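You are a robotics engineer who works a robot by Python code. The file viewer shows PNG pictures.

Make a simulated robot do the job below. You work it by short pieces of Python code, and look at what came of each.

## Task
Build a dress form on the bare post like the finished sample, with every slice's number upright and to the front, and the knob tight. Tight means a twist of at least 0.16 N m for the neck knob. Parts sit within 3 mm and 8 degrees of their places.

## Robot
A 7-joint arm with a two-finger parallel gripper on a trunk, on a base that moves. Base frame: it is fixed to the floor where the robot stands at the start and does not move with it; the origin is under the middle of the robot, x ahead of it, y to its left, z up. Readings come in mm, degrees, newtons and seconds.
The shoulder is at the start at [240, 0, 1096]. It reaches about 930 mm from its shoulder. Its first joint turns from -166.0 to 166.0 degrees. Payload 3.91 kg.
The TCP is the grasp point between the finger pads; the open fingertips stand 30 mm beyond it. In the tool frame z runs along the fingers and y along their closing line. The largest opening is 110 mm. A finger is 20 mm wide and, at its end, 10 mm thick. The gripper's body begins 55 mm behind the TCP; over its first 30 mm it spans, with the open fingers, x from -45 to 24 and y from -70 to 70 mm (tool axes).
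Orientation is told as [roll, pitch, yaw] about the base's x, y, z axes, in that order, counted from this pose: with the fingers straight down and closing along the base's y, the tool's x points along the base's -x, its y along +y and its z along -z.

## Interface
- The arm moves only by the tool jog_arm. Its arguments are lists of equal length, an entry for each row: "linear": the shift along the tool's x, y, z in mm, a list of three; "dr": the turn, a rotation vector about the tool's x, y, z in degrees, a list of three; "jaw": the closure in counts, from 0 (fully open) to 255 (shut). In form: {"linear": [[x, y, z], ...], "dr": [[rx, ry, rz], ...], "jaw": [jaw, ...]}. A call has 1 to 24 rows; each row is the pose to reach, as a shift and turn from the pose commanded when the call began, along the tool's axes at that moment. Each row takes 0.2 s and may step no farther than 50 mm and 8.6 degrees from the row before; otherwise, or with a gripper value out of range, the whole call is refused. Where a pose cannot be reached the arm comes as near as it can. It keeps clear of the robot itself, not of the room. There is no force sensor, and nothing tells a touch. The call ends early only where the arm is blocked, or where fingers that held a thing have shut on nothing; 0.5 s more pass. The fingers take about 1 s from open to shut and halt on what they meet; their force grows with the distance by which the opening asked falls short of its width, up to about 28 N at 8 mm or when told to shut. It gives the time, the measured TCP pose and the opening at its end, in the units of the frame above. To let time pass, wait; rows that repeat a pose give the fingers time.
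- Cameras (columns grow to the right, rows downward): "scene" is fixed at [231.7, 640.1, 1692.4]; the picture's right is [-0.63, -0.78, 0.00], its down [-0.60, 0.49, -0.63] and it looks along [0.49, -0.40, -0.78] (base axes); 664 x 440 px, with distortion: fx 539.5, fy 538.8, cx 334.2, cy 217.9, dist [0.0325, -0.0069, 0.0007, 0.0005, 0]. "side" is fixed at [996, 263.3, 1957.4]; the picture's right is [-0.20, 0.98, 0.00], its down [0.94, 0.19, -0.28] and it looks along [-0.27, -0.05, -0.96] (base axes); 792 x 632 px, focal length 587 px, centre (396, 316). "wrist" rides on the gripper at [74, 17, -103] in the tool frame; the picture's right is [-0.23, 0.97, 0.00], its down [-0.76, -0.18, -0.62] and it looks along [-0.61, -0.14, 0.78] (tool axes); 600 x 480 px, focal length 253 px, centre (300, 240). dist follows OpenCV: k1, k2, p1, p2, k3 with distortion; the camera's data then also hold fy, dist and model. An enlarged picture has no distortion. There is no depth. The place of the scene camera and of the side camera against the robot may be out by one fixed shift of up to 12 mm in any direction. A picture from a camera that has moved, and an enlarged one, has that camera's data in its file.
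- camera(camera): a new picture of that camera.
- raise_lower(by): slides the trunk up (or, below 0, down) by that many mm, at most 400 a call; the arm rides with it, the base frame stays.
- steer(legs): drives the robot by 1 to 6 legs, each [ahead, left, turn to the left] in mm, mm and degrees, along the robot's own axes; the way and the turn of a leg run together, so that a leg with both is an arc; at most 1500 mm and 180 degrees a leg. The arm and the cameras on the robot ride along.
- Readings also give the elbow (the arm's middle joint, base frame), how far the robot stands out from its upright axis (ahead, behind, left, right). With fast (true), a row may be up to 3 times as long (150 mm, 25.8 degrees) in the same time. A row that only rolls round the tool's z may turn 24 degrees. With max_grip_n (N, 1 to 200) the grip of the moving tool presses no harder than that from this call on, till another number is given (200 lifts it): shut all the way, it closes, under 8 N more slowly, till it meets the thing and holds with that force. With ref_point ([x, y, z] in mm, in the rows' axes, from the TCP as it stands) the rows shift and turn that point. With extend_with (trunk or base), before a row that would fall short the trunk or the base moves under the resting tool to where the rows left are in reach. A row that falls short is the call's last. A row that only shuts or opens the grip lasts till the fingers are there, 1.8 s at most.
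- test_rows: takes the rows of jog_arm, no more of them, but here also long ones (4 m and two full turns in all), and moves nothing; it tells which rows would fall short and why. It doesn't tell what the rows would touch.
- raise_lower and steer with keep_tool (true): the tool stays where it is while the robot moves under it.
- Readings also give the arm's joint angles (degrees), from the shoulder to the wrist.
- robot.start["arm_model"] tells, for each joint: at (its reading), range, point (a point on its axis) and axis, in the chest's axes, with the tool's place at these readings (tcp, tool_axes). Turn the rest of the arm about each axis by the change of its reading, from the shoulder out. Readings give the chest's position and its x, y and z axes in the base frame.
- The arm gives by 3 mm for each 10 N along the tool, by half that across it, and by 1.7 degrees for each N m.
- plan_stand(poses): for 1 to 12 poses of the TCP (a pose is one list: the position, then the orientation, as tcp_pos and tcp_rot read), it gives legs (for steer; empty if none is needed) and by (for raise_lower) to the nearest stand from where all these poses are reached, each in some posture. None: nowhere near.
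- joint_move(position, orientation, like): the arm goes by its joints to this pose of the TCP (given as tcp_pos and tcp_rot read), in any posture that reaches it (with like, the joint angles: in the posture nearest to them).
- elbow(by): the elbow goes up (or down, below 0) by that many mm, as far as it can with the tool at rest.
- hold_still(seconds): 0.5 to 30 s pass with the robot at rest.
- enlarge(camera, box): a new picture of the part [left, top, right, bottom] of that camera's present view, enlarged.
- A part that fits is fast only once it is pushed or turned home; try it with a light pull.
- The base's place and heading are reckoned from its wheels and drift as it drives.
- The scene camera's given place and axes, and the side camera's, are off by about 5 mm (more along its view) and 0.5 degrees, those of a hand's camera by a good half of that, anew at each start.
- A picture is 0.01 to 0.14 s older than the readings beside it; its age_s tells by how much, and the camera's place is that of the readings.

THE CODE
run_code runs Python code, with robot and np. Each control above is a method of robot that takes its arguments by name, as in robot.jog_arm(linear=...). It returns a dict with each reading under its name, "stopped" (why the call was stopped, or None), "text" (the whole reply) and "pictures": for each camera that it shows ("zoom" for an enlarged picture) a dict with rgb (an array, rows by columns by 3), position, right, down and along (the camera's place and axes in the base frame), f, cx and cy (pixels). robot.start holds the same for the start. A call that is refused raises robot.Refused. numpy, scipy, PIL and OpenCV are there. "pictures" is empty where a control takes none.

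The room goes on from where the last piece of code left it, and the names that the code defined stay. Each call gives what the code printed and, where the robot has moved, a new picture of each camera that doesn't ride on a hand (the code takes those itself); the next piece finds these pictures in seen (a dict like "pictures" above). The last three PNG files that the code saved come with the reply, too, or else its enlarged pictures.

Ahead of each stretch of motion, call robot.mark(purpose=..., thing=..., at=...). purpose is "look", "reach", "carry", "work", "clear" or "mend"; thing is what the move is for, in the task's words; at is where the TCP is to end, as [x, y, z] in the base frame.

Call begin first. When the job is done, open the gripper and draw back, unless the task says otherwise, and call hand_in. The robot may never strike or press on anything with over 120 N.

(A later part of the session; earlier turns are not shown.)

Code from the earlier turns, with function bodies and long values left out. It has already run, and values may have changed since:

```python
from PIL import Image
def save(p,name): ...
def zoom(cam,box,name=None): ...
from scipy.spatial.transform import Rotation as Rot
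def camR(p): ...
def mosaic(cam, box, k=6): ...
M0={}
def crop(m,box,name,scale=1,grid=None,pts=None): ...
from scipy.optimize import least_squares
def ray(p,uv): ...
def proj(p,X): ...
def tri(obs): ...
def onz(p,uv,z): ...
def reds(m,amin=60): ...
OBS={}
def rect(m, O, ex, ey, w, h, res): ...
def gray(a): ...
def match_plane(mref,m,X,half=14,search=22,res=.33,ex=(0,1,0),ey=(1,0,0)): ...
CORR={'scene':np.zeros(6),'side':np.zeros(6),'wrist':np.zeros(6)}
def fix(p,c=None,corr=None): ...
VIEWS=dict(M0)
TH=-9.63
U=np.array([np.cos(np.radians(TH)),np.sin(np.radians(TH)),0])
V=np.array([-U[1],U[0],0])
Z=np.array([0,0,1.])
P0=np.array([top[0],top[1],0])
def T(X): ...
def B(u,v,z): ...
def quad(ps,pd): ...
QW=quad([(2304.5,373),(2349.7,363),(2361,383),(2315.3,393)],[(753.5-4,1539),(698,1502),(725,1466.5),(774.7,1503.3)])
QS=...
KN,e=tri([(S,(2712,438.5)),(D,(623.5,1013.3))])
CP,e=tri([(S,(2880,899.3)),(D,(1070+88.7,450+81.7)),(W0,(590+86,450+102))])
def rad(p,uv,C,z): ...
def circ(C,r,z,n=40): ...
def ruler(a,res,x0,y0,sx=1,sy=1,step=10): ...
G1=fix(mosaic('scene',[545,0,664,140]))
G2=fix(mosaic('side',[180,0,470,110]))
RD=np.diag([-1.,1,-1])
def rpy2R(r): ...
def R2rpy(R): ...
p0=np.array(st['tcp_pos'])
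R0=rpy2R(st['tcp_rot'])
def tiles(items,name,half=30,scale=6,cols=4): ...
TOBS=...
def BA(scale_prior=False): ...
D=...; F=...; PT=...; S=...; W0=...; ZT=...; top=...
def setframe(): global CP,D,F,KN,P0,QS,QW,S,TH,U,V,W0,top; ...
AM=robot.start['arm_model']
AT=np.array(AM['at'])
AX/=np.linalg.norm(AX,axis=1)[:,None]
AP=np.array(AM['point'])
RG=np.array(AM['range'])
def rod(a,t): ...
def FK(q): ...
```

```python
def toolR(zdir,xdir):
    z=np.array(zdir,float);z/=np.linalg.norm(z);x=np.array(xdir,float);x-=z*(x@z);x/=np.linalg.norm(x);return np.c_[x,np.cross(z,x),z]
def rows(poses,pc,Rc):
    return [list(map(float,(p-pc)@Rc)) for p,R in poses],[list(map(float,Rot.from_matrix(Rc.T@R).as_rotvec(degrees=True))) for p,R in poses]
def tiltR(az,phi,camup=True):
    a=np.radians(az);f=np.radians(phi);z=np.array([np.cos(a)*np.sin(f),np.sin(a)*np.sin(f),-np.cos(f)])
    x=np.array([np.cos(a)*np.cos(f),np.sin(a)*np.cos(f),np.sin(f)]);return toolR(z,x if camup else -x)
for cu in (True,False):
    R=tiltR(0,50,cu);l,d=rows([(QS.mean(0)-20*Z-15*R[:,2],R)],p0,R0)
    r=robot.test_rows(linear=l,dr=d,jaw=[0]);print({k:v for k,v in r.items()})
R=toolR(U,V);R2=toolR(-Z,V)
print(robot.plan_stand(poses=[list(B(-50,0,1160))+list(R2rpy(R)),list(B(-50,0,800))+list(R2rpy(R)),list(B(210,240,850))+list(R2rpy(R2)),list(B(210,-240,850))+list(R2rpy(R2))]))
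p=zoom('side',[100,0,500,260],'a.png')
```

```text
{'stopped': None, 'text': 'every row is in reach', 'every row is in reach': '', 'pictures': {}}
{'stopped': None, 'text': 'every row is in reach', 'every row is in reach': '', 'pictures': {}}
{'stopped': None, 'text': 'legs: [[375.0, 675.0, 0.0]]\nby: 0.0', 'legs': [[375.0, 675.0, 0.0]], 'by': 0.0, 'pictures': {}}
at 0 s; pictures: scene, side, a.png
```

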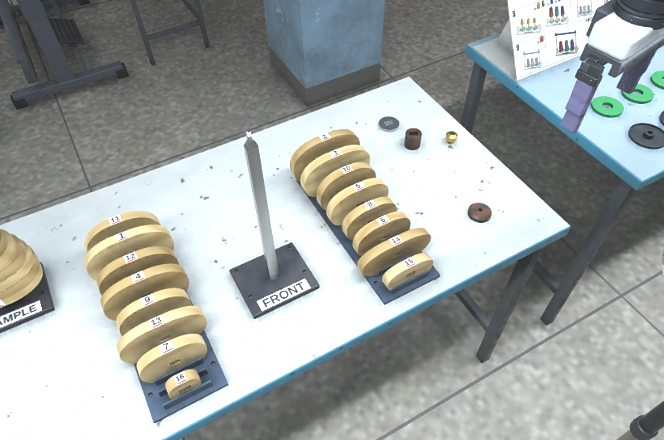

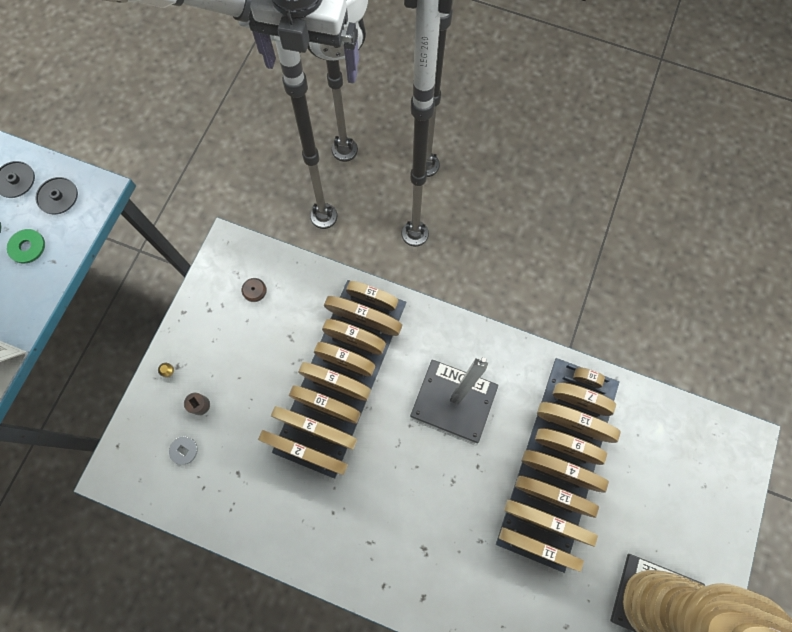

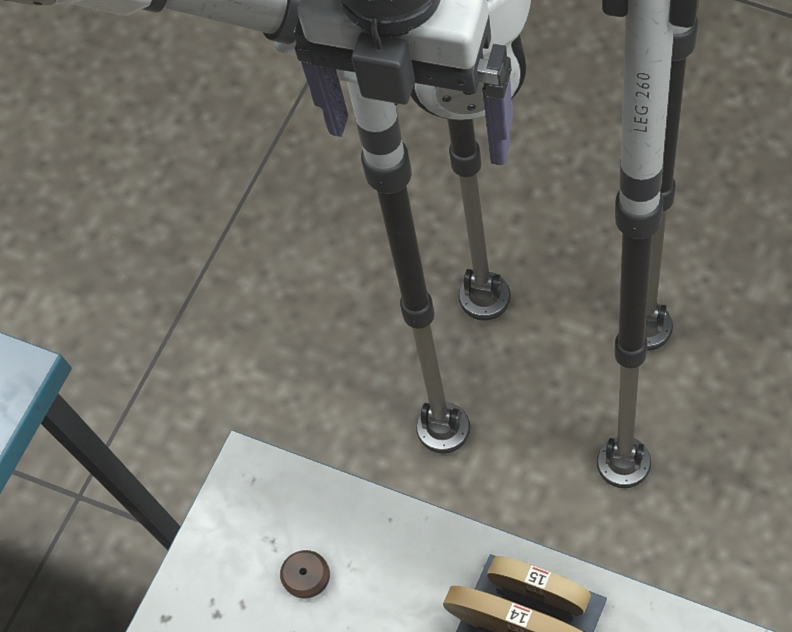

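```python
LAST=dict(robot.start); CMD=[p0.copy(),rpy2R([0,0,0]),110.]; LOG=[]
def meas(): return np.array(LAST['tcp_pos']),rpy2R(LAST['tcp_rot'])
def jawc(w): return int(np.clip(round(255*(1-w/110)),0,255))
def rv(Ra,Rb): return Rot.from_matrix(Rb@Ra.T).as_rotvec()
def path(wps,start=None,vmax=48,wmax=8.3,acc=22,blend=40,vend=None):
    # wps: (p,R,width[,v]) ; returns rows (p,R,w) on a rounded path with eased ends
    st=start or CMD; P=[np.array(st[0])];Rs=[st[1]];Wd=[st[2]];Vm=[vmax]
    k=vmax/wmax
    for w in wps:
        p,R,wd=np.array(w[0],float),w[1],w[2]; v=w[3] if len(w)>3 else vmax
        pa,Ra,wa=P[-1],Rs[-1],Wd[-1]; r=rv(Ra,R); n=max(1,int(np.ceil(max(np.linalg.norm(p-pa),k*np.degrees(np.linalg.norm(r))))))
        t=np.arange(1,n+1)/n
        P+=list(pa+t[:,None]*(p-pa));Rs+=list(Rot.from_rotvec(t[:,None]*r).as_matrix()@Ra);Wd+=list(wa+t*(wd-wa));Vm+=[v]*n
    P=np.array(P);Rs=np.array(Rs);Wd=np.array(Wd);Vm=np.array(Vm,float);Vm[0]=Vm[1]
    h=int(min(blend,len(P)-1))
    if h>1 and len(wps)>1:
        ker=np.bartlett(2*h+1);ker/=ker.sum()
        def sm(A):
            sh=A.shape;A=A.reshape(len(A),-1);Ap=np.pad(A,((h,h),(0,0)),mode='reflect',reflect_type='odd')
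            return np.stack([np.convolve(Ap[:,i],ker,'valid') for i in range(A.shape[1])],1).reshape(sh)
        P=sm(P);u,_,vt=np.linalg.svd(sm(Rs));Rs=u@vt
    ds=np.maximum(np.linalg.norm(np.diff(P,axis=0),axis=1),k*np.degrees(Rot.from_matrix(Rs[1:]@Rs[:-1].transpose(0,2,1)).magnitude()))+1e-9
    v=Vm.copy();v[0]=min(v[0],acc/3);v[-1]=min(v[-1],vend or acc/5)
    for i in range(1,len(v)): v[i]=min(v[i],np.sqrt(v[i-1]**2+2*acc*ds[i-1]))
    for i in range(len(v)-2,-1,-1): v[i]=min(v[i],np.sqrt(v[i+1]**2+2*acc*ds[i]))
    tt=np.r_[0,np.cumsum(2*ds/(v[1:]+v[:-1]))];n=int(np.ceil(tt[-1]));out=[]
    for x in np.interp(np.arange(1,n+1)*tt[-1]/n,tt,np.arange(len(tt))):
        i=min(int(x),len(P)-2);f=x-i
        out.append((P[i]+f*(P[i+1]-P[i]),Rot.from_rotvec(f*rv(Rs[i],Rs[i+1])).as_matrix()@Rs[i],Wd[i]+f*(Wd[i+1]-Wd[i])))
    return out
def show(r):
    p,R=meas()
    print('t',r['t'],'stop',r['stopped'],'tcp',p,'T',T(p),'rot',r['tcp_rot'],'w',r['gripper_width'],'err',p-CMD[0],np.degrees(rv(CMD[1],R)),'\n   q',r['joint angles'],'elbowT',T(r['elbow']),'chest',r['chest position'])
def run(rs,**kw):
    nch=int(np.ceil(len(rs)/24))
    for ch in np.array_split(np.arange(len(rs)),nch):
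        part=[rs[i] for i in ch]; l,d=rows([(p,R) for p,R,w in part],CMD[0],CMD[1])
        before=dict(LAST)
        r=robot.jog_arm(linear=l,dr=d,jaw=[jawc(w) for _,_,w in part],**kw)
        LAST.update(r); c0=list(CMD); CMD[:]=[part[-1][0].copy(),part[-1][1].copy(),part[-1][2]]
        LOG.append((c0,part,{k:v for k,v in before.items() if k!='pictures'},{k:v for k,v in r.items() if k!='pictures'})); show(r)
        if r['stopped']: print(r['text']); raise RuntimeError('stopped')
    return r
def test(rs):
    idx=np.unique(np.linspace(0,len(rs)-1,min(24,len(rs))).round().astype(int)); l,d=rows([rs[i][:2] for i in idx],CMD[0],CMD[1])
    return robot.test_rows(linear=l,dr=d,jaw=[jawc(rs[i][2]) for i in idx])['text']
def chest(): return np.array(LAST['chest position']),np.array(LAST['chest axes']).T
def sim(rs,q=None,ch=None,kn=0.0):
    q=np.array(LAST['joint angles'] if q is None else q,float);c,Rc=ch or chest();out=[]
    mid=RG.mean(1);half=(RG[:,1]-RG[:,0])/2
    for row in rs:
        pt=Rc.T@(row[0]-c);Rt=Rc.T@row[1]
        for it in range(12):
            p,R,ax,pts=FK(q);J=np.vstack([np.cross(ax,p-pts).T/300,ax.T]);e=np.r_[(pt-p)/300,rv(R,Rt)]
            free=np.ones(7,bool)
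            for _ in range(3):
                Jf=J*free;Jp=Jf.T@np.linalg.inv(Jf@Jf.T+1e-4*np.eye(6));dq=Jp@e
                if it<4: dq+=(np.diag(free*1.)-Jp@Jf)@(-kn*((q-mid)/half)**3)
                bad=((q+np.degrees(dq)>RG[:,1])|(q+np.degrees(dq)<RG[:,0]))&free
                if not bad.any(): break
                free&=~bad
            q=np.clip(q+np.clip(np.degrees(dq),-15,15),RG[:,0],RG[:,1])
        p,R,ax,pts=FK(q);out.append((q.copy(),c+Rc@pts[3],c+Rc@pts[5],np.linalg.norm(pt-p)+np.degrees(np.linalg.norm(rv(R,Rt)))))
    return out
SP=QS.mean(0); gSP=SP-16*Z
Rsp=tiltR(-28,55); pSP=gSP-18*Rsp[:,2]; hov=pSP-45*Rsp[:,2]+30*Z
rs=path([(hov,Rsp,66)]);print(len(rs),np.degrees(rv(CMD[1],Rsp)),test(rs))
for kn in (0,.05):
    for q,e,w,er in sim(rs,kn=kn)[::3]: print(q,T(e),T(w),round(er,1))
    print()
```

```text
21 [-71.2   17.75 136.78] would fall short: row 9, 10, 11, 12, 13, 14, 15, 16, 17, 18, 19, 20, 21 (row 9: joint 6, 7 at its end (1 is at the shoulder); short by 5.0 mm and 1.0 degrees; another posture of the arm reaches the last pose; with extend_with the robot looks for a place from which the rows are in reach)
[  66.93  117.48  -36.3   119.65  -34.79  114.58 -103.61] [-307.37 -692.78 1288.32] [-280.34 -373.72 1456.46] 0.0
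[  66.27  117.74  -51.12  122.77  -48.44  114.03 -132.25] [-297.95 -688.77 1284.12] [-221.34 -350.33 1386.05] 0.0
[  60.87  113.8   -65.66  124.6   -68.4   114.76 -157.27] [-262.84 -678.43 1255.56] [-172.08 -331.72 1304.09] 0.0
[  52.76  108.57  -81.06  129.45  -89.49  114.62 -165.52] [-218.9  -652.91 1216.79] [-166.86 -295.56 1196.86] 50.6
[  45.01  108.57  -89.27  132.12  -89.49  114.62 -165.52] [-192.03 -614.94 1212.02] [-191.64 -259.17 1146.99] 161.6
[  42.13  108.57  -89.27  140.38  -89.49  114.62 -165.52] [-183.96 -599.73 1212.02] [-251.1  -253.02 1134.01] 296.8
[  32.94  108.57  -89.27  146.36  -89.49  115.   -165.52] [-163.45 -548.73 1212.02] [-318.16 -233.46 1125.59] 443.2

[  66.38  117.12  -36.2   119.65  -34.91  114.92 -103.06] [-304.42 -692.02 1286.44] [-280.34 -373.72 1456.46] 0.0
[  65.4   116.78  -50.85  122.77  -48.74  114.96 -131.35] [-292.67 -688.36 1279.06] [-221.34 -350.33 1386.05] 0.0
[  60.77  113.6   -65.58  124.6   -68.48  114.96 -157.18] [-262.12 -678.46 1254.46] [-172.08 -331.72 1304.09] 0.0
[  52.78  108.64  -81.1   129.45  -89.47  114.53 -165.55] [-219.09 -652.91 1217.22] [-166.81 -295.62 1196.83] 50.5
[  45.07  108.64  -89.23  132.16  -89.47  114.53 -165.55] [-192.34 -615.17 1212.5 ] [-191.78 -259.42 1147.32] 161.6
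[  42.19  108.64  -89.23  140.41  -89.47  114.53 -165.55] [-184.25 -599.95 1212.5 ] [-251.22 -253.25 1134.28] 296.8
[  32.99  108.64  -89.23  146.42  -89.47  115.   -165.55] [-163.68 -548.93 1212.5 ] [-318.37 -233.73 1125.79] 443.1
at 0 s; pictures: scene, side
```

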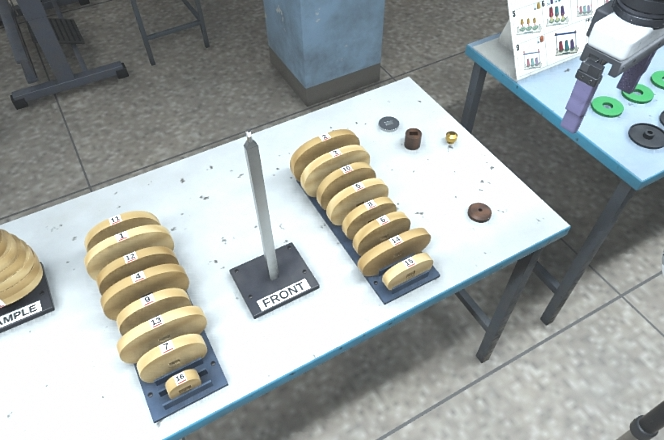

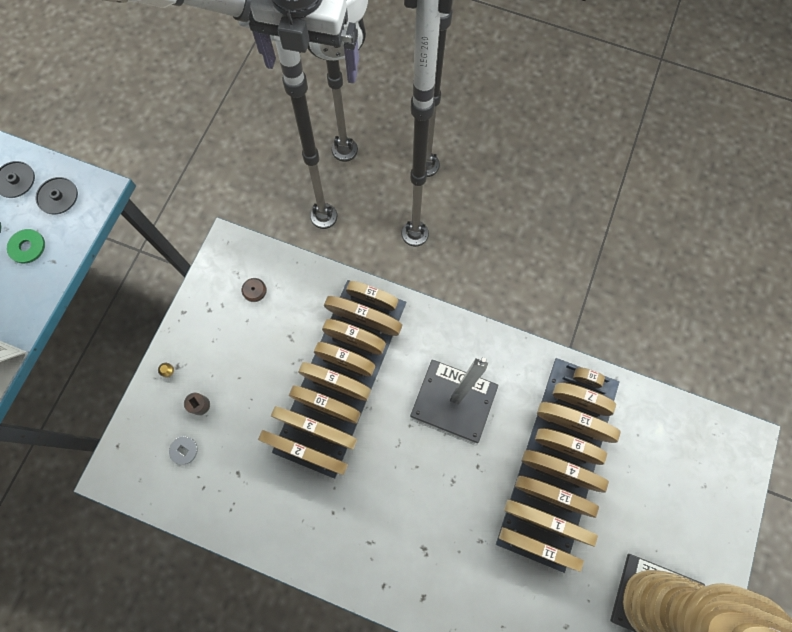

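```python
def Rz(t): return rod(np.array([0,0,-1.]),t)
def Ry(t): return rod(np.array([0,-1.,0]),t)
E0=np.array([35.3,0,-360.]);F0=np.array([-35.3,0,-360.]);LL=np.linalg.norm(E0)
def IK(p,R,psi,ch=None,sgn=-1):
    c,Rc=ch or chest();Rt=Rc.T@R;w=Rc.T@(p-c)-205*Rt[:,2]-[100,0,0];d=np.linalg.norm(w)
    if d>2*LL: return None
    h=np.arccos(d/2/LL);j4=2*h+2*np.arctan2(35.3,360);a=w/d
    dn=-Z+a*a[2];dn/=np.linalg.norm(dn);rt=np.cross(dn,a);e=np.cos(np.radians(psi))*dn+np.sin(np.radians(psi))*rt
    w0=E0+Ry(j4)@F0;a0=w0/np.linalg.norm(w0);e0=E0-a0*(E0@a0);e0/=np.linalg.norm(e0)
    R3=np.c_[a,e,np.cross(a,e)]@np.c_[a0,e0,np.cross(a0,e0)].T
    def zyz(M,sg):
        x=-Rot.from_matrix(M).as_euler('ZYZ',degrees=True)
        if sg>0: x=np.array([x[0]+180,-x[1],x[2]+180])
        return (x+180)%360-180
    q=np.r_[zyz(R3,1),np.degrees(j4),zyz((R3@Ry(j4)).T@Rt@RD,sgn)]
    return q,c+Rc@(R3@E0+[100,0,0]),d
def swivel(q):
    pts=FK(q)[3];a=pts[5]-pts[1];a/=np.linalg.norm(a);dn=-Z+a*a[2];dn/=np.linalg.norm(dn);e=pts[3]-pts[1];return np.degrees(np.arctan2(e@np.cross(dn,a),e@dn))
print(swivel(AT),IK(p0,R0,swivel(AT),sgn=1))
def stand(u,v,head,z=1097):
    Rc=Rot.from_euler('z',head,degrees=True).as_matrix();return B(u,v,z)-100*Rc[:,0],Rc
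def lst(name,p,R,ch=None,ps=(30,60,90)):
    for psi in ps:
        r=IK(p,R,psi,ch)
        print(name,psi,None if r is None else (r[0].round(),T(r[1]).round(),round(r[2]),'OK' if np.all((r[0]>RG[:,0])&(r[0]<RG[:,1])) else 'LIMIT'))
lst('sp',pSP,Rsp);Rp=tiltR(3.3,55);lst('top',B(0,0,1175)-18*Rp[:,2],Rp);lst('bot',B(0,0,757)-18*Rp[:,2],Rp)
Rw=tiltR(-12,55);lst('wa',QW.mean(0)-25*Rw[:,2],Rw)
RPK=toolR(-Z,-V);RPL=toolR(U,-V)
for nm,chh in (('L',stand(-490,200,-40)),('R',stand(-490,-200,0))):
    for u,v in ((210,240),(60,240),(-140,240),(210,-240),(60,-240),(-140,-240)): lst(nm+' pick %d %d'%(u,v),B(u,v,830),RPK,chh)
    for z in (1165,1000,810): lst(nm+' place %d'%z,B(-45,0,z),RPL,chh)
```

```text
93.08315382480872 (array([ 66.79, 117.49, -34.34, 119.13, -33.35, 114.43, -99.58]), array([ 379.24, -272.7 , 1289.03]), np.float64(425.59875145271945))
sp 30 (array([  48.,   33.,  -58.,   88.,   -8.,  -64., -135.]), array([-306., -554.,  805.]), 566, 'OK')
sp 60 (array([  57.,   53.,  -86.,   88.,    3.,  -65., -112.]), array([-271., -636.,  881.]), 566, 'OK')
sp 90 (array([  55.,   73., -107.,   88.,   14.,  -62.,  -89.]), array([-225., -665.,  984.]), 566, 'OK')
top 30 (array([ -20.,   72.,  -29.,   92.,   -4., -114., -144.]), array([-196., -256., 1012.]), 552, 'OK')
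top 60 (array([  -4.,   86.,  -54.,   92.,   26., -110., -121.]), array([-147., -333., 1091.]), 552, 'OK')
top 90 (array([   5.,  105.,  -74.,   92.,   51.,  -96., -104.]), array([-149., -387., 1200.]), 552, 'OK')
bot 30 (array([  -2.,   33.,  -58.,   91.,  -18.,  -78., -121.]), array([-289., -376.,  805.]), 554, 'OK')
bot 60 (array([   8.,   53.,  -86.,   91.,   -1.,  -82., -100.]), array([-202., -402.,  884.]), 554, 'OK')
bot 90 (array([   5.,   74., -106.,   91.,   17.,  -79.,  -79.]), array([-150., -386.,  991.]), 554, 'OK')
wa 30 (array([  36.,   42.,  -44.,   65.,   10.,  -45., -158.]), array([-247., -539.,  846.]), 644, 'OK')
wa 60 (array([  46.,   56.,  -77.,   65.,   18.,  -41., -134.]), array([-228., -600.,  902.]), 644, 'OK')
wa 90 (array([  47.,   72., -102.,   65.,   24.,  -35., -110.]), array([-198., -623.,  978.]), 644, 'OK')
L pick 210 240 30 (array([ -24.,   69.,  -32.,   38.,   31., -101.,  -77.]), array([-144.,  178.,  994.]), 704, 'OK')
L pick 210 240 60 (array([-17.,  76., -63.,  38.,  60., -95., -70.]), array([-140.,  148., 1024.]), 704, 'OK')
L pick 210 240 90 (array([-15.,  85., -92.,  38.,  88., -85., -68.]), array([-135.,  137., 1066.]), 704, 'OK')
L pick 60 240 30 (array([  -5.,   46.,  -44.,   91.,   36., -122.,  -61.]), array([-229.,  103.,  866.]), 555, 'LIMIT')
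L pick 60 240 60 (array([   9.,   64.,  -73.,   91.,   64., -106.,  -46.]), array([-213.,   19.,  951.]), 555, 'OK')
L pick 60 240 90 (array([ 11.,  86., -95.,  91.,  85., -86., -40.]), array([-198.,  -11., 1066.]), 555, 'OK')
L pick -140 240 30 (array([  23.,   32.,  -69.,  132.,   44., -135.,  -43.]), array([-344.,   58.,  798.]), 358, 'LIMIT')
L pick -140 240 60 (array([  31.,   59.,  -87.,  132.,   67., -112.,  -25.]), array([-311.,  -54.,  911.]), 358, 'OK')
L pick -140 240 90 (array([ 29.,  86., -99., 132.,  81., -86., -17.]), array([-279.,  -92., 1066.]), 358, 'OK')
L pick 210 -240 30 None
L pick 210 -240 60 None
L pick 210 -240 90 None
L pick 60 -240 30 (array([  18.,   70.,  -32.,   36.,   30., -100., -120.]), array([-243.,  -46., 1000.]), 707, 'OK')
L pick 60 -240 60 (array([  24.,   76.,  -63.,   36.,   60.,  -94., -113.]), array([-259.,  -70., 1028.]), 707, 'OK')
L pick 60 -240 90 (array([  26.,   85.,  -92.,   36.,   88.,  -85., -111.]), array([-263.,  -80., 1066.]), 707, 'OK')
L pick -140 -240 30 (array([  50.,   47.,  -43.,   88.,   36., -121., -117.]), array([-417.,  -73.,  872.]), 566, 'LIMIT')
L pick -140 -240 60 (array([  63.,   65.,  -72.,   88.,   63., -106., -103.]), array([-476., -132.,  954.]), 566, 'OK')
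L pick -140 -240 90 (array([ 66.,  85., -94.,  88.,  86., -85., -97.]), array([-491., -160., 1066.]), 566, 'OK')
L place 1165 30 (array([ 52.,  44., -45., 139.,  45., -64., -74.]), array([-428.,  -63.,  856.]), 320, 'OK')
L place 1165 60 (array([ 71.,  68., -66., 139.,  41., -45., -49.]), array([-523., -138.,  972.]), 320, 'OK')
L place 1165 90 (array([ 79.,  94., -78., 139.,  19., -30.,  -9.]), array([-578., -149., 1131.]), 320, 'OK')
L place 1000 30 (array([ 87.,  29., -87., 137.,  42., -42., -91.]), array([-537.,   29.,  782.]), 327, 'OK')
L place 1000 60 (array([ 85.,  56., -97., 137.,  16., -27., -47.]), array([-586.,  -84.,  894.]), 327, 'OK')
L place 1000 90 (array([  79.,   84., -106.,  137.,  -27.,  -30.,   12.]), array([-577., -148., 1048.]), 327, 'OK')
L place 810 30 (array([ 117.,   27., -125.,  119.,   71.,  -18., -138.]), array([-596.,   97.,  767.]), 424, 'OK')
L place 810 60 (array([  93.,   49., -122.,  119.,  -59.,   -9.,    9.]), array([-609.,  -31.,  846.]), 424, 'OK')
L place 810 90 (array([  76.,   70., -128.,  119.,  -72.,  -33.,   39.]), array([-558., -125.,  954.]), 424, 'OK')
R pick 210 240 30 None
R pick 210 240 60 None
R pick 210 240 90 None
R pick 60 240 30 (array([ -20.,   70.,  -32.,   36.,   30., -100.,  -42.]), array([-196.,  -14., 1000.]), 707, 'OK')
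R pick 60 240 60 (array([-13.,  76., -63.,  36.,  60., -94., -36.]), array([-176.,  -34., 1028.]), 707, 'OK')
R pick 60 240 90 (array([-11.,  85., -92.,  36.,  88., -85., -33.]), array([-167.,  -40., 1066.]), 707, 'OK')
R pick -140 240 30 (array([ -13.,   47.,  -43.,   88.,   36., -121.,  -14.]), array([-240.,  -67.,  872.]), 566, 'LIMIT')
R pick -140 240 60 (array([   0.,   65.,  -72.,   88.,   63., -106.,    0.]), array([-170., -111.,  954.]), 566, 'OK')
R pick -140 240 90 (array([  3.,  85., -94.,  88.,  86., -85.,   6.]), array([-139., -120., 1066.]), 566, 'OK')
R pick 210 -240 30 (array([  23.,   69.,  -32.,   38.,   31., -101.,  -84.]), array([-149., -261.,  994.]), 704, 'OK')
R pick 210 -240 60 (array([ 30.,  76., -63.,  38.,  60., -95., -77.]), array([-148., -292., 1024.]), 704, 'OK')
R pick 210 -240 90 (array([ 32.,  85., -92.,  38.,  88., -85., -74.]), array([-145., -303., 1066.]), 704, 'OK')
R pick 60 -240 30 (array([  44.,   46.,  -44.,   91.,   36., -122.,  -69.]), array([-246., -334.,  866.]), 555, 'LIMIT')
R pick 60 -240 60 (array([  57.,   64.,  -73.,   91.,   64., -106.,  -54.]), array([-243., -420.,  951.]), 555, 'OK')
R pick 60 -240 90 (array([ 60.,  86., -95.,  91.,  85., -86., -48.]), array([-232., -451., 1066.]), 555, 'OK')
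R pick -140 -240 30 (array([  76.,   32.,  -69.,  132.,   44., -135.,  -56.]), array([-380., -371.,  798.]), 358, 'LIMIT')
R pick -140 -240 60 (array([  84.,   59.,  -87.,  132.,   67., -112.,  -38.]), array([-373., -487.,  911.]), 358, 'OK')
R pick -140 -240 90 (array([ 83.,  86., -99., 132.,  81., -86., -30.]), array([-351., -532., 1066.]), 358, 'OK')
R place 1165 30 (array([  12.,   44.,  -45.,  139.,  -29., -100.,  -62.]), array([-220., -186.,  856.]), 320, 'OK')
R place 1165 60 (array([  31.,   68.,  -66.,  139.,  -11., -109.,  -34.]), array([-164., -294.,  972.]), 320, 'OK')
R place 1165 90 (array([  40.,   94.,  -78.,  139.,   10., -110.,   -5.]), array([-162., -349., 1131.]), 320, 'OK')
R place 1000 30 (array([ 47.,  29., -87., 137., -43., -81., -42.]), array([-330., -277.,  782.]), 327, 'OK')
R place 1000 60 (array([ 45.,  56., -97., 137., -32., -98., -20.]), array([-228., -345.,  894.]), 327, 'OK')
R place 1000 90 (array([  40.,   84., -106.,  137.,  -14., -109.,    7.]), array([-163., -348., 1048.]), 327, 'OK')
R place 810 30 (array([  77.,   27., -125.,  119.,  -63.,  -67.,  -13.]), array([-408., -322.,  767.]), 424, 'OK')
R place 810 60 (array([  54.,   49., -122.,  119.,  -50.,  -88.,    1.]), array([-284., -358.,  846.]), 424, 'OK')
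R place 810 90 (array([  37.,   70., -128.,  119.,  -33., -106.,   21.]), array([-182., -325.,  954.]), 424, 'OK')
at 0 s; pictures: none, as the robot has not moved
```

```python
hov=pSP-45*Rsp[:,2]+55*Z
qh=IK(hov,Rsp,70)[0];print(qh)
for t in np.linspace(0,1,11):
    p,R,_,pts=FK(AT+t*(qh-AT));c,Rc=chest();p=c+p;dl=(hov-p0)/np.linalg.norm(hov-p0)
    print(T(p).round(),T(c+pts[3]).round(),np.linalg.norm(np.cross(p-p0,dl)).round())
```

```text
[  61.16   64.22  -91.19  102.57   12.47  -75.34 -106.23]
[-288. -377. 1262.] [-307. -692. 1290.] 2.0
[-273. -322. 1260.] [-293. -703. 1258.] 58.0
[-243. -276. 1282.] [-280. -711. 1225.] 113.0
[-190. -249. 1315.] [-270. -717. 1191.] 170.0
[-113. -247. 1338.] [-261. -720. 1155.] 227.0
[ -19. -267. 1335.] [-255. -720. 1119.] 274.0
[  76. -306. 1293.] [-251. -717. 1082.] 297.0
[ 154. -353. 1209.] [-250. -711. 1045.] 282.0
[ 198. -402. 1093.] [-251. -703. 1009.] 223.0
[ 197. -443.  961.] [-255. -692.  974.] 124.0
[ 152. -473.  835.] [-261. -678.  940.] 0.0
at 0 s; pictures: none, as the robot has not moved
```

```python
def mark(p,t,at): robot.mark(purpose=p,thing=t,at=[round(float(x),1) for x in at])
def jm(p,R,like):
    r=robot.joint_move(position=[float(x) for x in p],orientation=[float(x) for x in R2rpy(R)],like=[float(x) for x in like])
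    LAST.update(r);CMD[0]=p.copy();CMD[1]=R.copy();show(r);return r
mark('reach','spacer',pSP)
try:
    r=jm(hov,Rsp,qh);print(r['text'])
except robot.Refused as e: print('refused',e)
```

```text
t 4.7 stop None tcp [ 869.7 -133.5  833. ] T [ 152.07 -472.57  833.  ] rot [0.4, 55.2, 152.2] w 109.8 err [ 0.08  0.82 -1.56] [-0.3  -0.07 -0.13] 
   q [61.0, 64.3, -91.4, 102.6, 12.3, -75.5, -106.0] elbowT [-261.48 -678.59  941.1 ] chest [140.4, 0.6, 1096.9]
t: 4.7
tcp_pos: [869.7, -133.5, 833.0]
tcp_rot: [0.4, 55.2, 152.2]
gripper_width: 109.8
joint angles: [61.0, 64.3, -91.4, 102.6, 12.3, -75.5, -106.0]
elbow: [427.3, -266.7, 941.1]
trunk travel left (down, up): [-611.0, 71.0]
robot x, y, heading: [-4.1, 3.1, 0.0]
stands out: [926.0, 340.0, 340.0, 344.0]
chest position: [140.4, 0.6, 1096.9]
chest axes: [[1.0, 0.0, -0.0001], [0.0, 1.0, 0.0], [0.0001, 0.0, 1.0]]
at 5 s; pictures: scene, side
```

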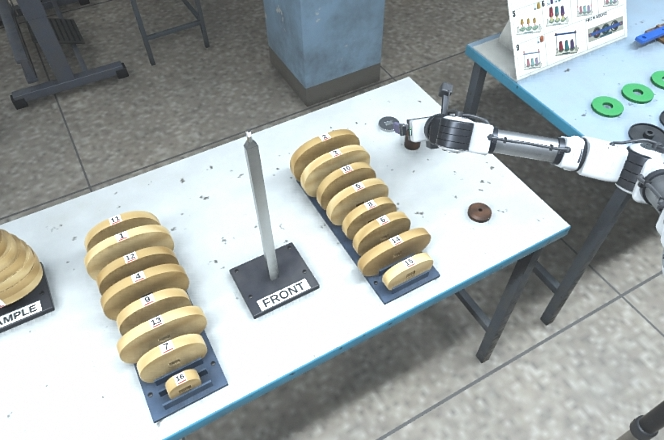

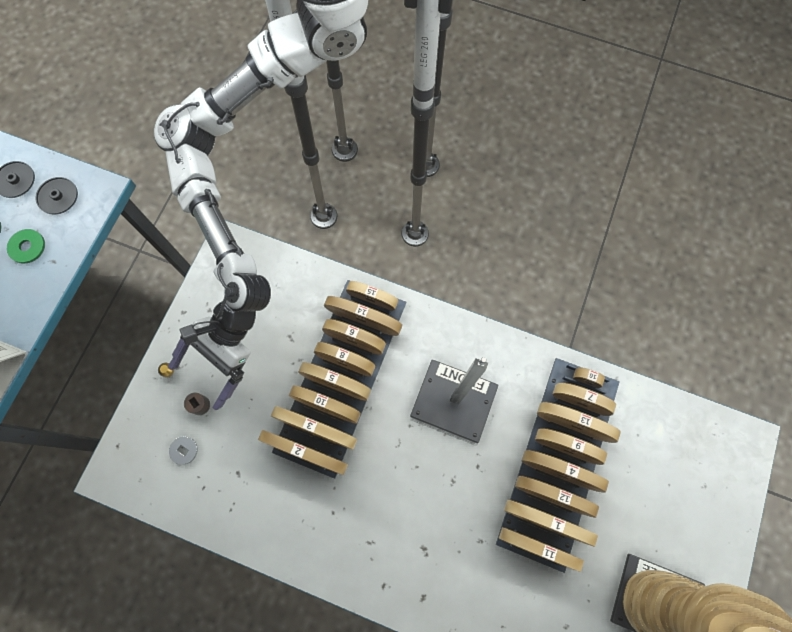

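```python
p1,R1=meas()
W1=fix(mosaic('wrist',[0,0,600,340]));print((W1['raw']['position']-p1)@R1,(R1.T@camR(W1['raw'])).round(4).tolist())
def tpts(p,R,hw): return np.array([p+R@[a*10,b*hw,30] for a in(1,-1) for b in (1,-1)])
G3=fix(mosaic('scene',[370,75,480,165]));G4=fix(mosaic('side',[150,300,282,420]))
crop(W1,[0,0,3600,2040],'a.png',scale=.4,grid=200,pts=proj(W1,np.vstack([list(PT.values()),QS,QW,KN])))
crop(G3,[0,0,660,540],'b.png',scale=2,grid=50,pts=proj(G3,tpts(p1,R1,55)))
crop(G4,[0,0,792,720],'c.png',scale=1.5,grid=50,pts=proj(G4,tpts(p1,R1,55)))
```

```text
[  74.76   18.77 -103.44] [[-0.2279, -0.761, -0.6074], [0.9737, -0.1762, -0.1446], [0.003, -0.6244, 0.7811]]
at 5 s; pictures: a.png, b.png, c.png
```

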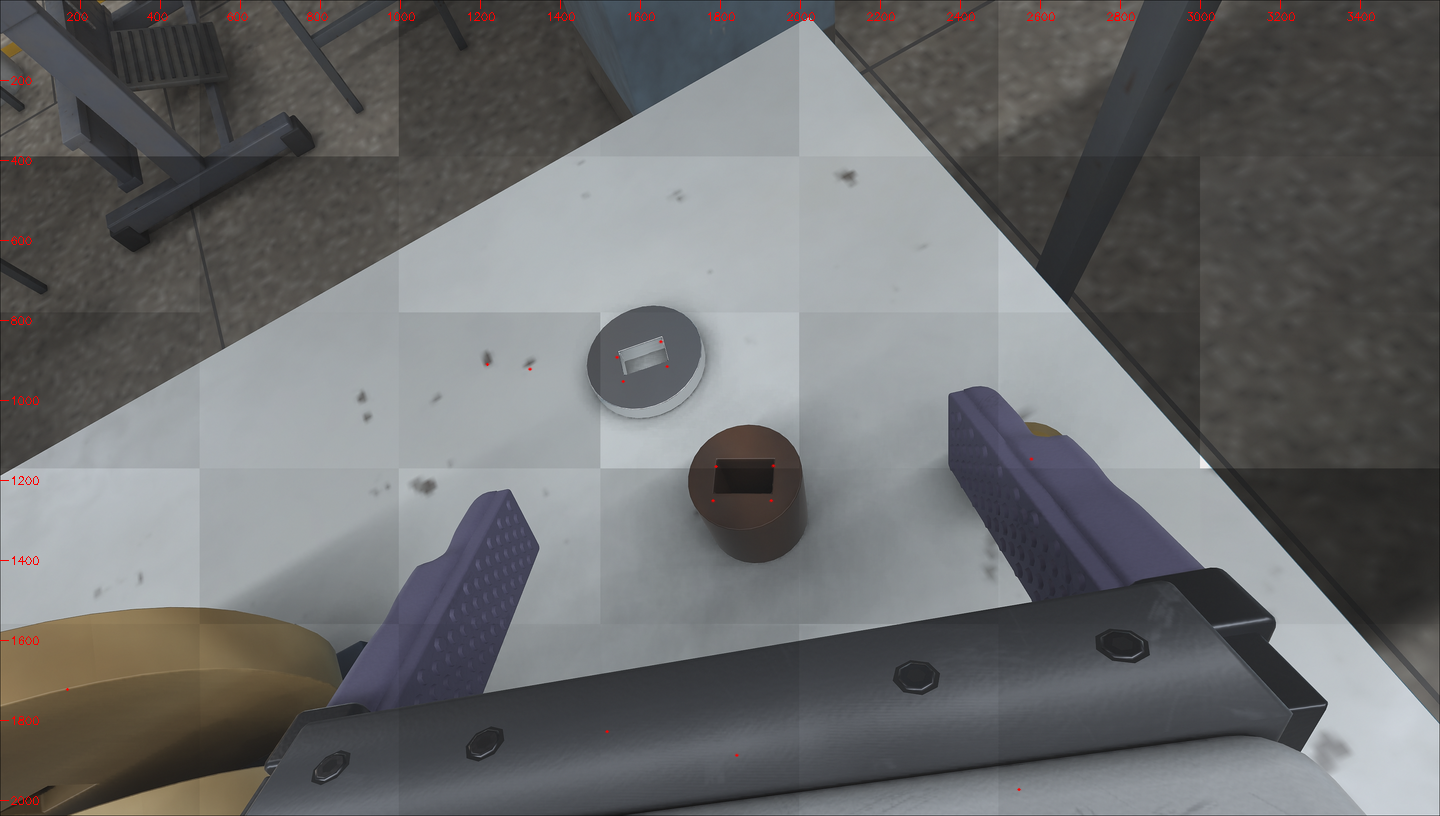

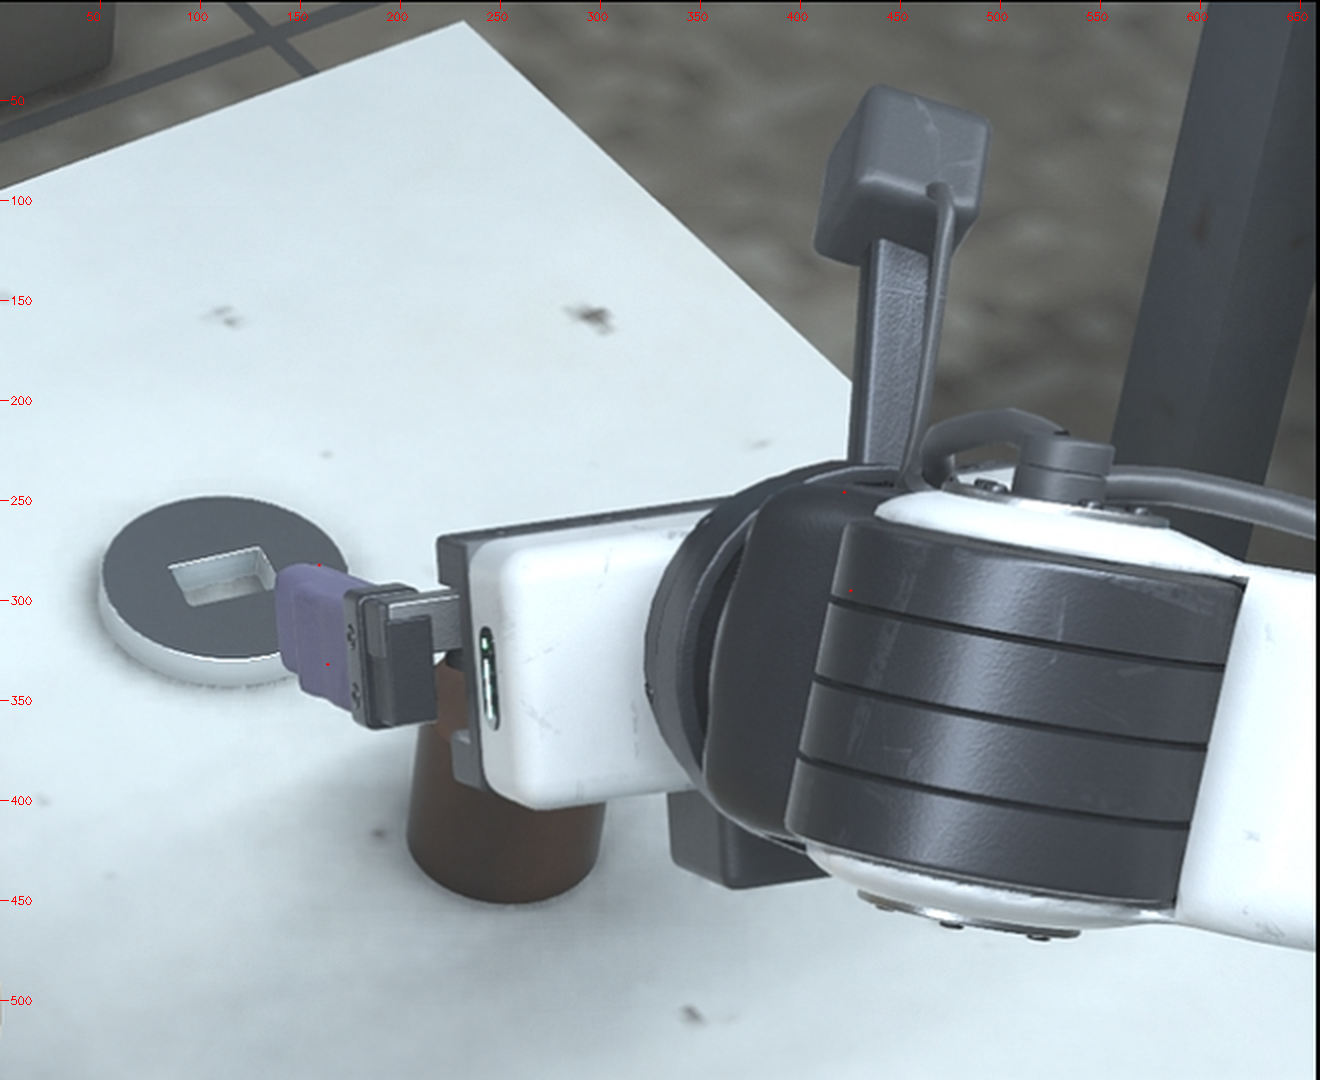

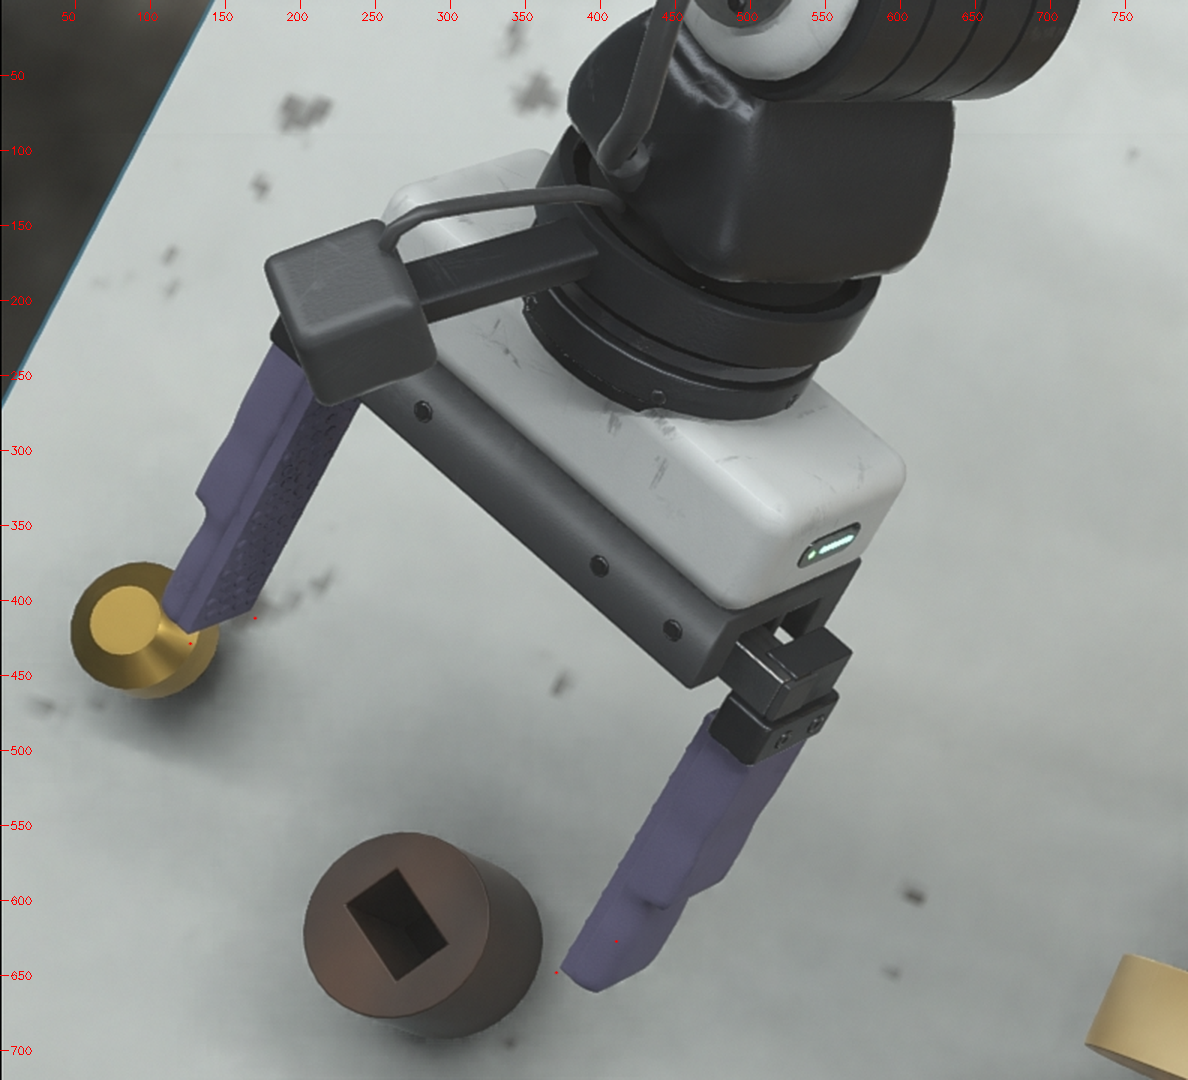

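```python
tiles([(W1,(1790,1148)),(W1,(1937,1146)),(W1,(1932,1232)),(W1,(1785,1233)),(W1,(1545,879)),(W1,(1655,840)),(W1,(1672,900)),(W1,(1560,938)),(G4,(126,422)),(G4,(167,406)),(G4,(374,645)),(W1,(2023,47))],'a.png',half=20,scale=8)
for n,uv in enumerate([(2118,442),(1695,490),(1218,895),(1323,906),(1091,995),(910,1015),(1060,1215),(2307,616),(351,1446),(245,1480),(3330,1870)]):
    X=onz(W1,uv,ZT);o={'w1':np.array(uv,float)};s_=''
    for c in('scene','side','wrist'):
        Y,q=match_plane(W1,F[c],X,half=11,search=6)
        if q>0.9: o[c]=proj(F[c],Y); s_+=' %s %s %.2f'%(c,Y-X,q)
    print(n,s_)
    if len(o)>2: OBS['sb%d'%n]=o
```

```text
0  scene [-2.15  2.88  0.  ] 1.00 side [-2.23  2.75  0.  ] 0.99
1  scene [-2.27  2.41  0.  ] 0.99 side [-2.5   2.37  0.  ] 0.99
2  scene [-2.7   1.51  0.  ] 1.00 side [-2.79  1.6   0.  ] 1.00
3  scene [-2.61  1.55  0.  ] 1.00 side [-2.73  1.71  0.  ] 1.00
4  side [-2.89  1.43  0.  ] 0.99
5  side [-2.98  1.25  0.  ] 0.99
6  side [-2.73  1.14  0.  ] 0.99
7  scene [-2.06  3.    0.  ] 0.97 side [-2.02  2.84  0.  ] 0.98 wrist [-1.91  2.77  0.  ] 0.97
8  side [-3.39  0.17  0.  ] 0.99
9 
10
at 5 s; pictures: a.png
```

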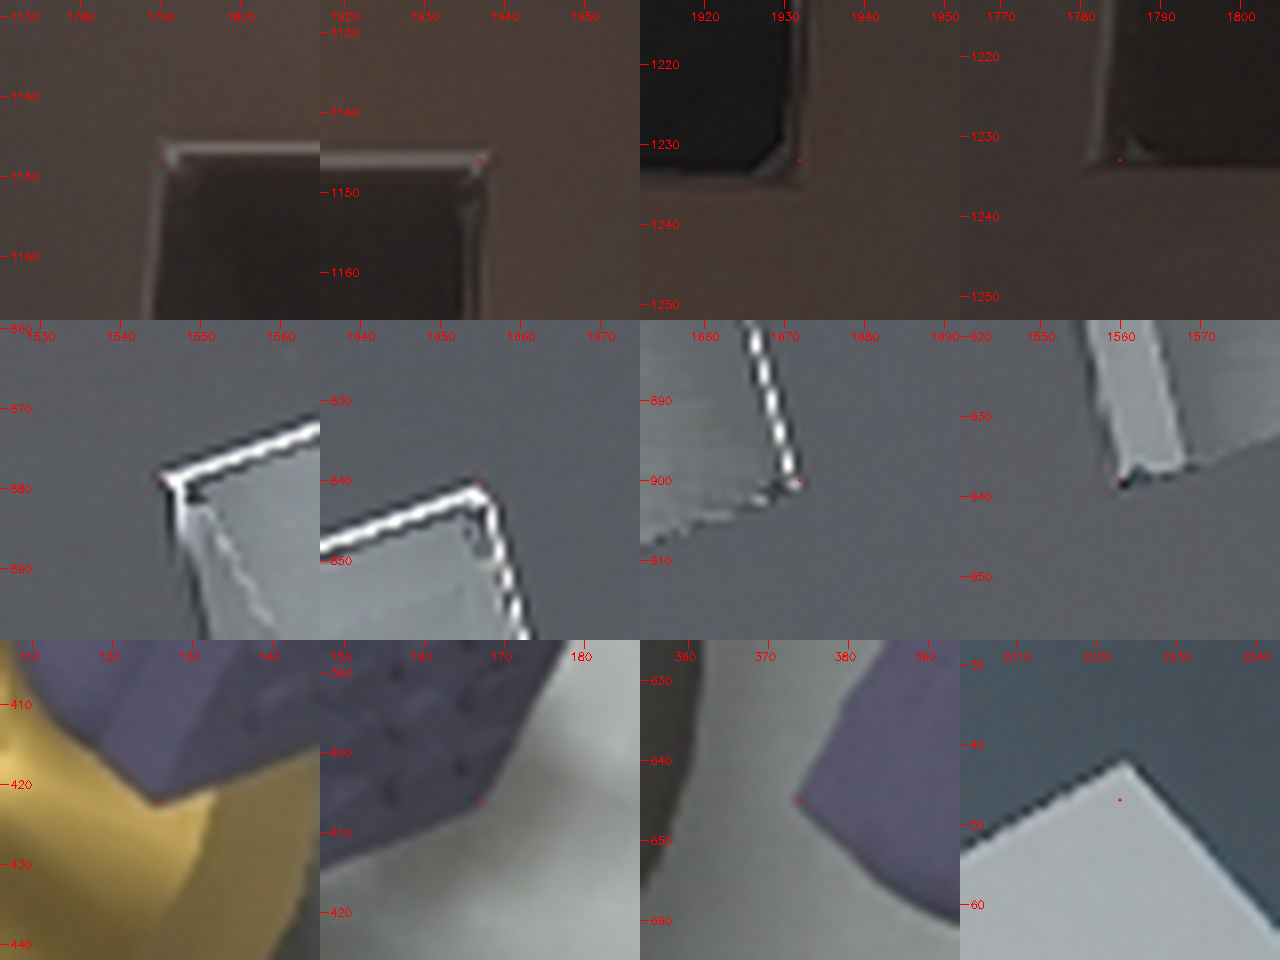

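```python
for i,(a,b,c) in enumerate(zip([(2454.7,429),(2505.7,428.7),(2508,450.3),(2456.7,450.7)],[(804,1254),(770,1203.3),(804.3,1178.5),(838.5,1229)],[(1790.3,1146.5),(1937,1146),(1931.7,1234.5),(1781.7,1234)])): OBS['qs%d'%i]={'scene':np.array(a),'side':np.array(b),'w1':np.array(c)}
for i,(a,b,c) in enumerate(zip([(2304.5,373),(2349.7,363),(2361,383),(2315.3,393)],[(749.5,1539),(698,1502),(725,1466.5),(774.7,1503.3)],[(1546,879),(1655,841),(1671.5,900.7),(1560,938.5)])): OBS['qw%d'%i]={'scene':np.array(a),'side':np.array(b),'w1':np.array(c)}
for n,uv in ((4,(1091,995)),(5,(910,1015)),(6,(1060,1215)),(8,(351,1446))):
    Y,q=match_plane(W1,D,onz(W1,uv,ZT),half=11,search=6);OBS['sb%d'%n]={'w1':np.array(uv,float),'side':proj(D,Y)}
VIEWS['w1']=W1
CN=np.array([74,17,-103.]);RN=Rot.from_matrix([R0.T@camR(M0['wrist']),R1.T@camR(W1['raw'])]).mean().as_matrix()
def stop_est(r,wv,cmd=None):
    raw=wv.get('raw',wv);Rw=camR(raw)@RN.T;L=[(np.array(r['tcp_pos']),rpy2R(r['tcp_rot'])),(raw['position']-Rw@CN,Rw)]
    if cmd is not None: L.append((cmd[0].copy(),cmd[1].copy()))
    return L
STOPS={'wrist':stop_est(robot.start,M0['wrist']),'w1':stop_est(LAST,W1,CMD)}
TOB=[('wrist',M0['wrist'],55,TOBS[0][4]),('wrist',G1,55,TOBS[1][4][:2]),('wrist',G2,55,TOBS[2][4]),('w1',G4,55,[((1,1),(125.5,423.3)),((-1,1),(167.3,407)),((1,-1),(373,645.5))])]
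def withpose(m,p,R):
    q=dict(m);q.setdefault('raw',dict(position=m['position'],right=m['right'],down=m['down'],along=m['along']));q.update(position=p,right=R[:,0],down=R[:,1],along=R[:,2]);return q
def RV(v): return Rot.from_rotvec(v,degrees=True).as_matrix()
HE=np.zeros(6)
def wview(m,p,R,he=None):
    he=HE if he is None else he
    return withpose(m,p+R@(CN+he[:3]),R@RN@RV(he[3:]))
def BA2():
    global HE,PT,ZT,TP,GF
    keys=list(OBS);sk=list(STOPS); X0=np.array([tri([(fix(VIEWS[c]),uv) for c,uv in OBS[k].items()])[0] for k in keys]);ns=len(sk)
    def un(x):
        d=x[22:22+6*ns].reshape(-1,6)
        return {'scene':x[:6],'side':x[6:12]},x[12:18],x[18],x[19:22],{k:(STOPS[k][0][0]+v[:3],RV(v[3:])@STOPS[k][0][1]) for k,v in zip(sk,d)},x[22+6*ns:].reshape(-1,3)
    def res(x,split=False):
        co,he,zt,g,tp,X=un(x); r=[];names=[]
        for c,m in VIEWS.items():
            v=wview(m,*tp[c],he) if c in tp else fix(m,corr=co)
            idx=[i for i,k in enumerate(keys) if c in OBS[k]]
            e=(proj(v,X[idx])-np.array([OBS[keys[i]][c] for i in idx]))/(.3 if c in M0 else .8); r+=list(e.ravel()); names+=[(c,keys[i],ee) for i,ee in zip(idx,e)]
        for k,m,hw,l in TOB:
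            q=wview(m,*tp[k],he) if m['cam']=='wrist' else fix(m,corr=co);p,R=tp[k]
            for (a,b),uv in l:
                e=(proj(q,p+R@np.array([a*(10+g[0]),b*(hw+g[1]),30+g[2]]))-uv)/1.; r+=list(e)
                if split: print(m['cam'],a,b,e)
        if split: return names
        for k in sk:
            for p,R in STOPS[k]: r+=list((tp[k][0]-p)/1.)+list(np.degrees(rv(R,tp[k][1]))/.2)
        r+=[(X[i,2]-zt)/.1 for i,k in enumerate(keys) if k[0]=='s']+list(g/[.5,.5,.3])+list(he[:3]/3)+list(he[3:]/.25)
        for c in co: r+=list(co[c][:3]/9)+list(co[c][3:]/.4)
        r.append((np.linalg.norm(X[keys.index('r2'),:2]-X[keys.index('r11'),:2])-480)/.05)
        return np.array(r)
    x0=np.r_[CORR['scene'],CORR['side'],HE,ZT,0,0,0,np.zeros(6*ns),X0.ravel()]
    s=least_squares(res,x0);s=least_squares(res,s.x,loss='soft_l1',f_scale=2); co,HE,ZT,GF,TP,X=un(s.x)
    CORR.update(co);PT=dict(zip(keys,X))
    nm=res(s.x,True); print('rms',np.sqrt(np.mean([e@e for _,_,e in nm])),[(a,b,e) for a,b,e in nm if e@e>9],'g',GF,'HE',HE,s.cost,co)
    for k in sk:
        for p,R in STOPS[k]: print(k,p-TP[k][0],np.degrees(rv(TP[k][1],R)))
BA2();setframe()
```

```text
wrist 1 1 [-0.19  0.28]
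wrist -1 1 [ 0.15 -0.21]
wrist 1 -1 [ 0.31 -0.11]
wrist -1 -1 [0.12 0.55]
scene -1 -1 [ 0.87 -0.47]
scene 1 -1 [ 1.04 -0.28]
side -1 -1 [0.56 0.61]
side 1 -1 [0.06 0.88]
side -1 1 [-0.18 -0.23]
side 1 1 [-0.58  0.22]
side -1 1 [-0.17  0.01]
side 1 -1 [-0.75  0.24]
rms 0.6377068034271592 [] g [-0.25  0.75  0.03] HE [ 1.69 -0.81 -5.3   0.2   0.05  0.21] 44.656423549723044 {'scene': array([-3.8 ,  5.5 ,  4.77,  0.18, -0.23,  0.54]), 'side': array([ 3.99,  1.57, 10.04,  0.09,  0.21, -0.28])}
wrist [-1.09  0.23  0.18] [-0.04  0.14  0.01]
wrist [ 1.65  0.5  -0.23] [-0.04  0.12  0.06]
w1 [ 0.14  0.55 -0.89] [-0.05  0.12  0.02]
w1 [-0.54 -0.99  0.02] [-0.01  0.09 -0.01]
w1 [ 0.06 -0.27  0.67] [0.24 0.19 0.15]
TH -9.762318682790886 top [ 800.98  357.58 1137.86] ZT 718.7532783235381 washer [ 295.76 -478.67  726.87] spacer [ 201.04 -489.56  758.88] knob [ 161.12 -582.58  749.09] cap [ -68.7  -492.02  732.38]
at 5 s; pictures: none, as the robot has not moved
```

```python
SP=np.mean([PT['qs%d'%i] for i in range(4)],0); gSP=SP-16*Z; pSP=gSP-18*Rsp[:,2]
mark('reach','spacer',pSP)
rs=path([(pSP-15*Rsp[:,2]+15*Z,Rsp,60),(pSP,Rsp,60,14)],blend=15)
rs=[(p,R,60) for p,R,w in rs]+[(pSP,Rsp,0)];print(len(rs))
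r=run(rs)
def wcam():
    w=robot.camera(camera='wrist')['pictures']['wrist'];w['cam']='wrist';return w
def best(w=None):
    L=stop_est(LAST,w or wcam(),CMD);return np.mean([p for p,R in L],0),Rot.from_matrix([R for p,R in L[:2]]).mean().as_matrix()
pb,Rb=best();print(pb-CMD[0],np.degrees(rv(CMD[1],Rb)))
W2=wview(mosaic('wrist',[200,60,400,290]),pb,Rb)
crop(W2,[0,0,1200,1380],'a.png',scale=.6,grid=100,pts=proj(W2,np.vstack([QS,QW])))
```

```text
6
t 7.3 stop None tcp [ 902.2 -151.1  753.1] T [ 186.01 -484.15  753.1 ] rot [0.4, 55.2, 152.4] w 40.9 err [-0.86  0.91 -0.19] [-0.3  -0.07  0.07] 
   q [57.0, 60.2, -94.0, 88.0, 7.1, -64.1, -103.7] elbowT [-257.28 -650.62  913.4 ] chest [140.4, 0.6, 1097.0]
[-0.35  0.68 -0.17] [-0.32 -0.06 -0.07]
at 7 s; pictures: scene, side, a.png
```

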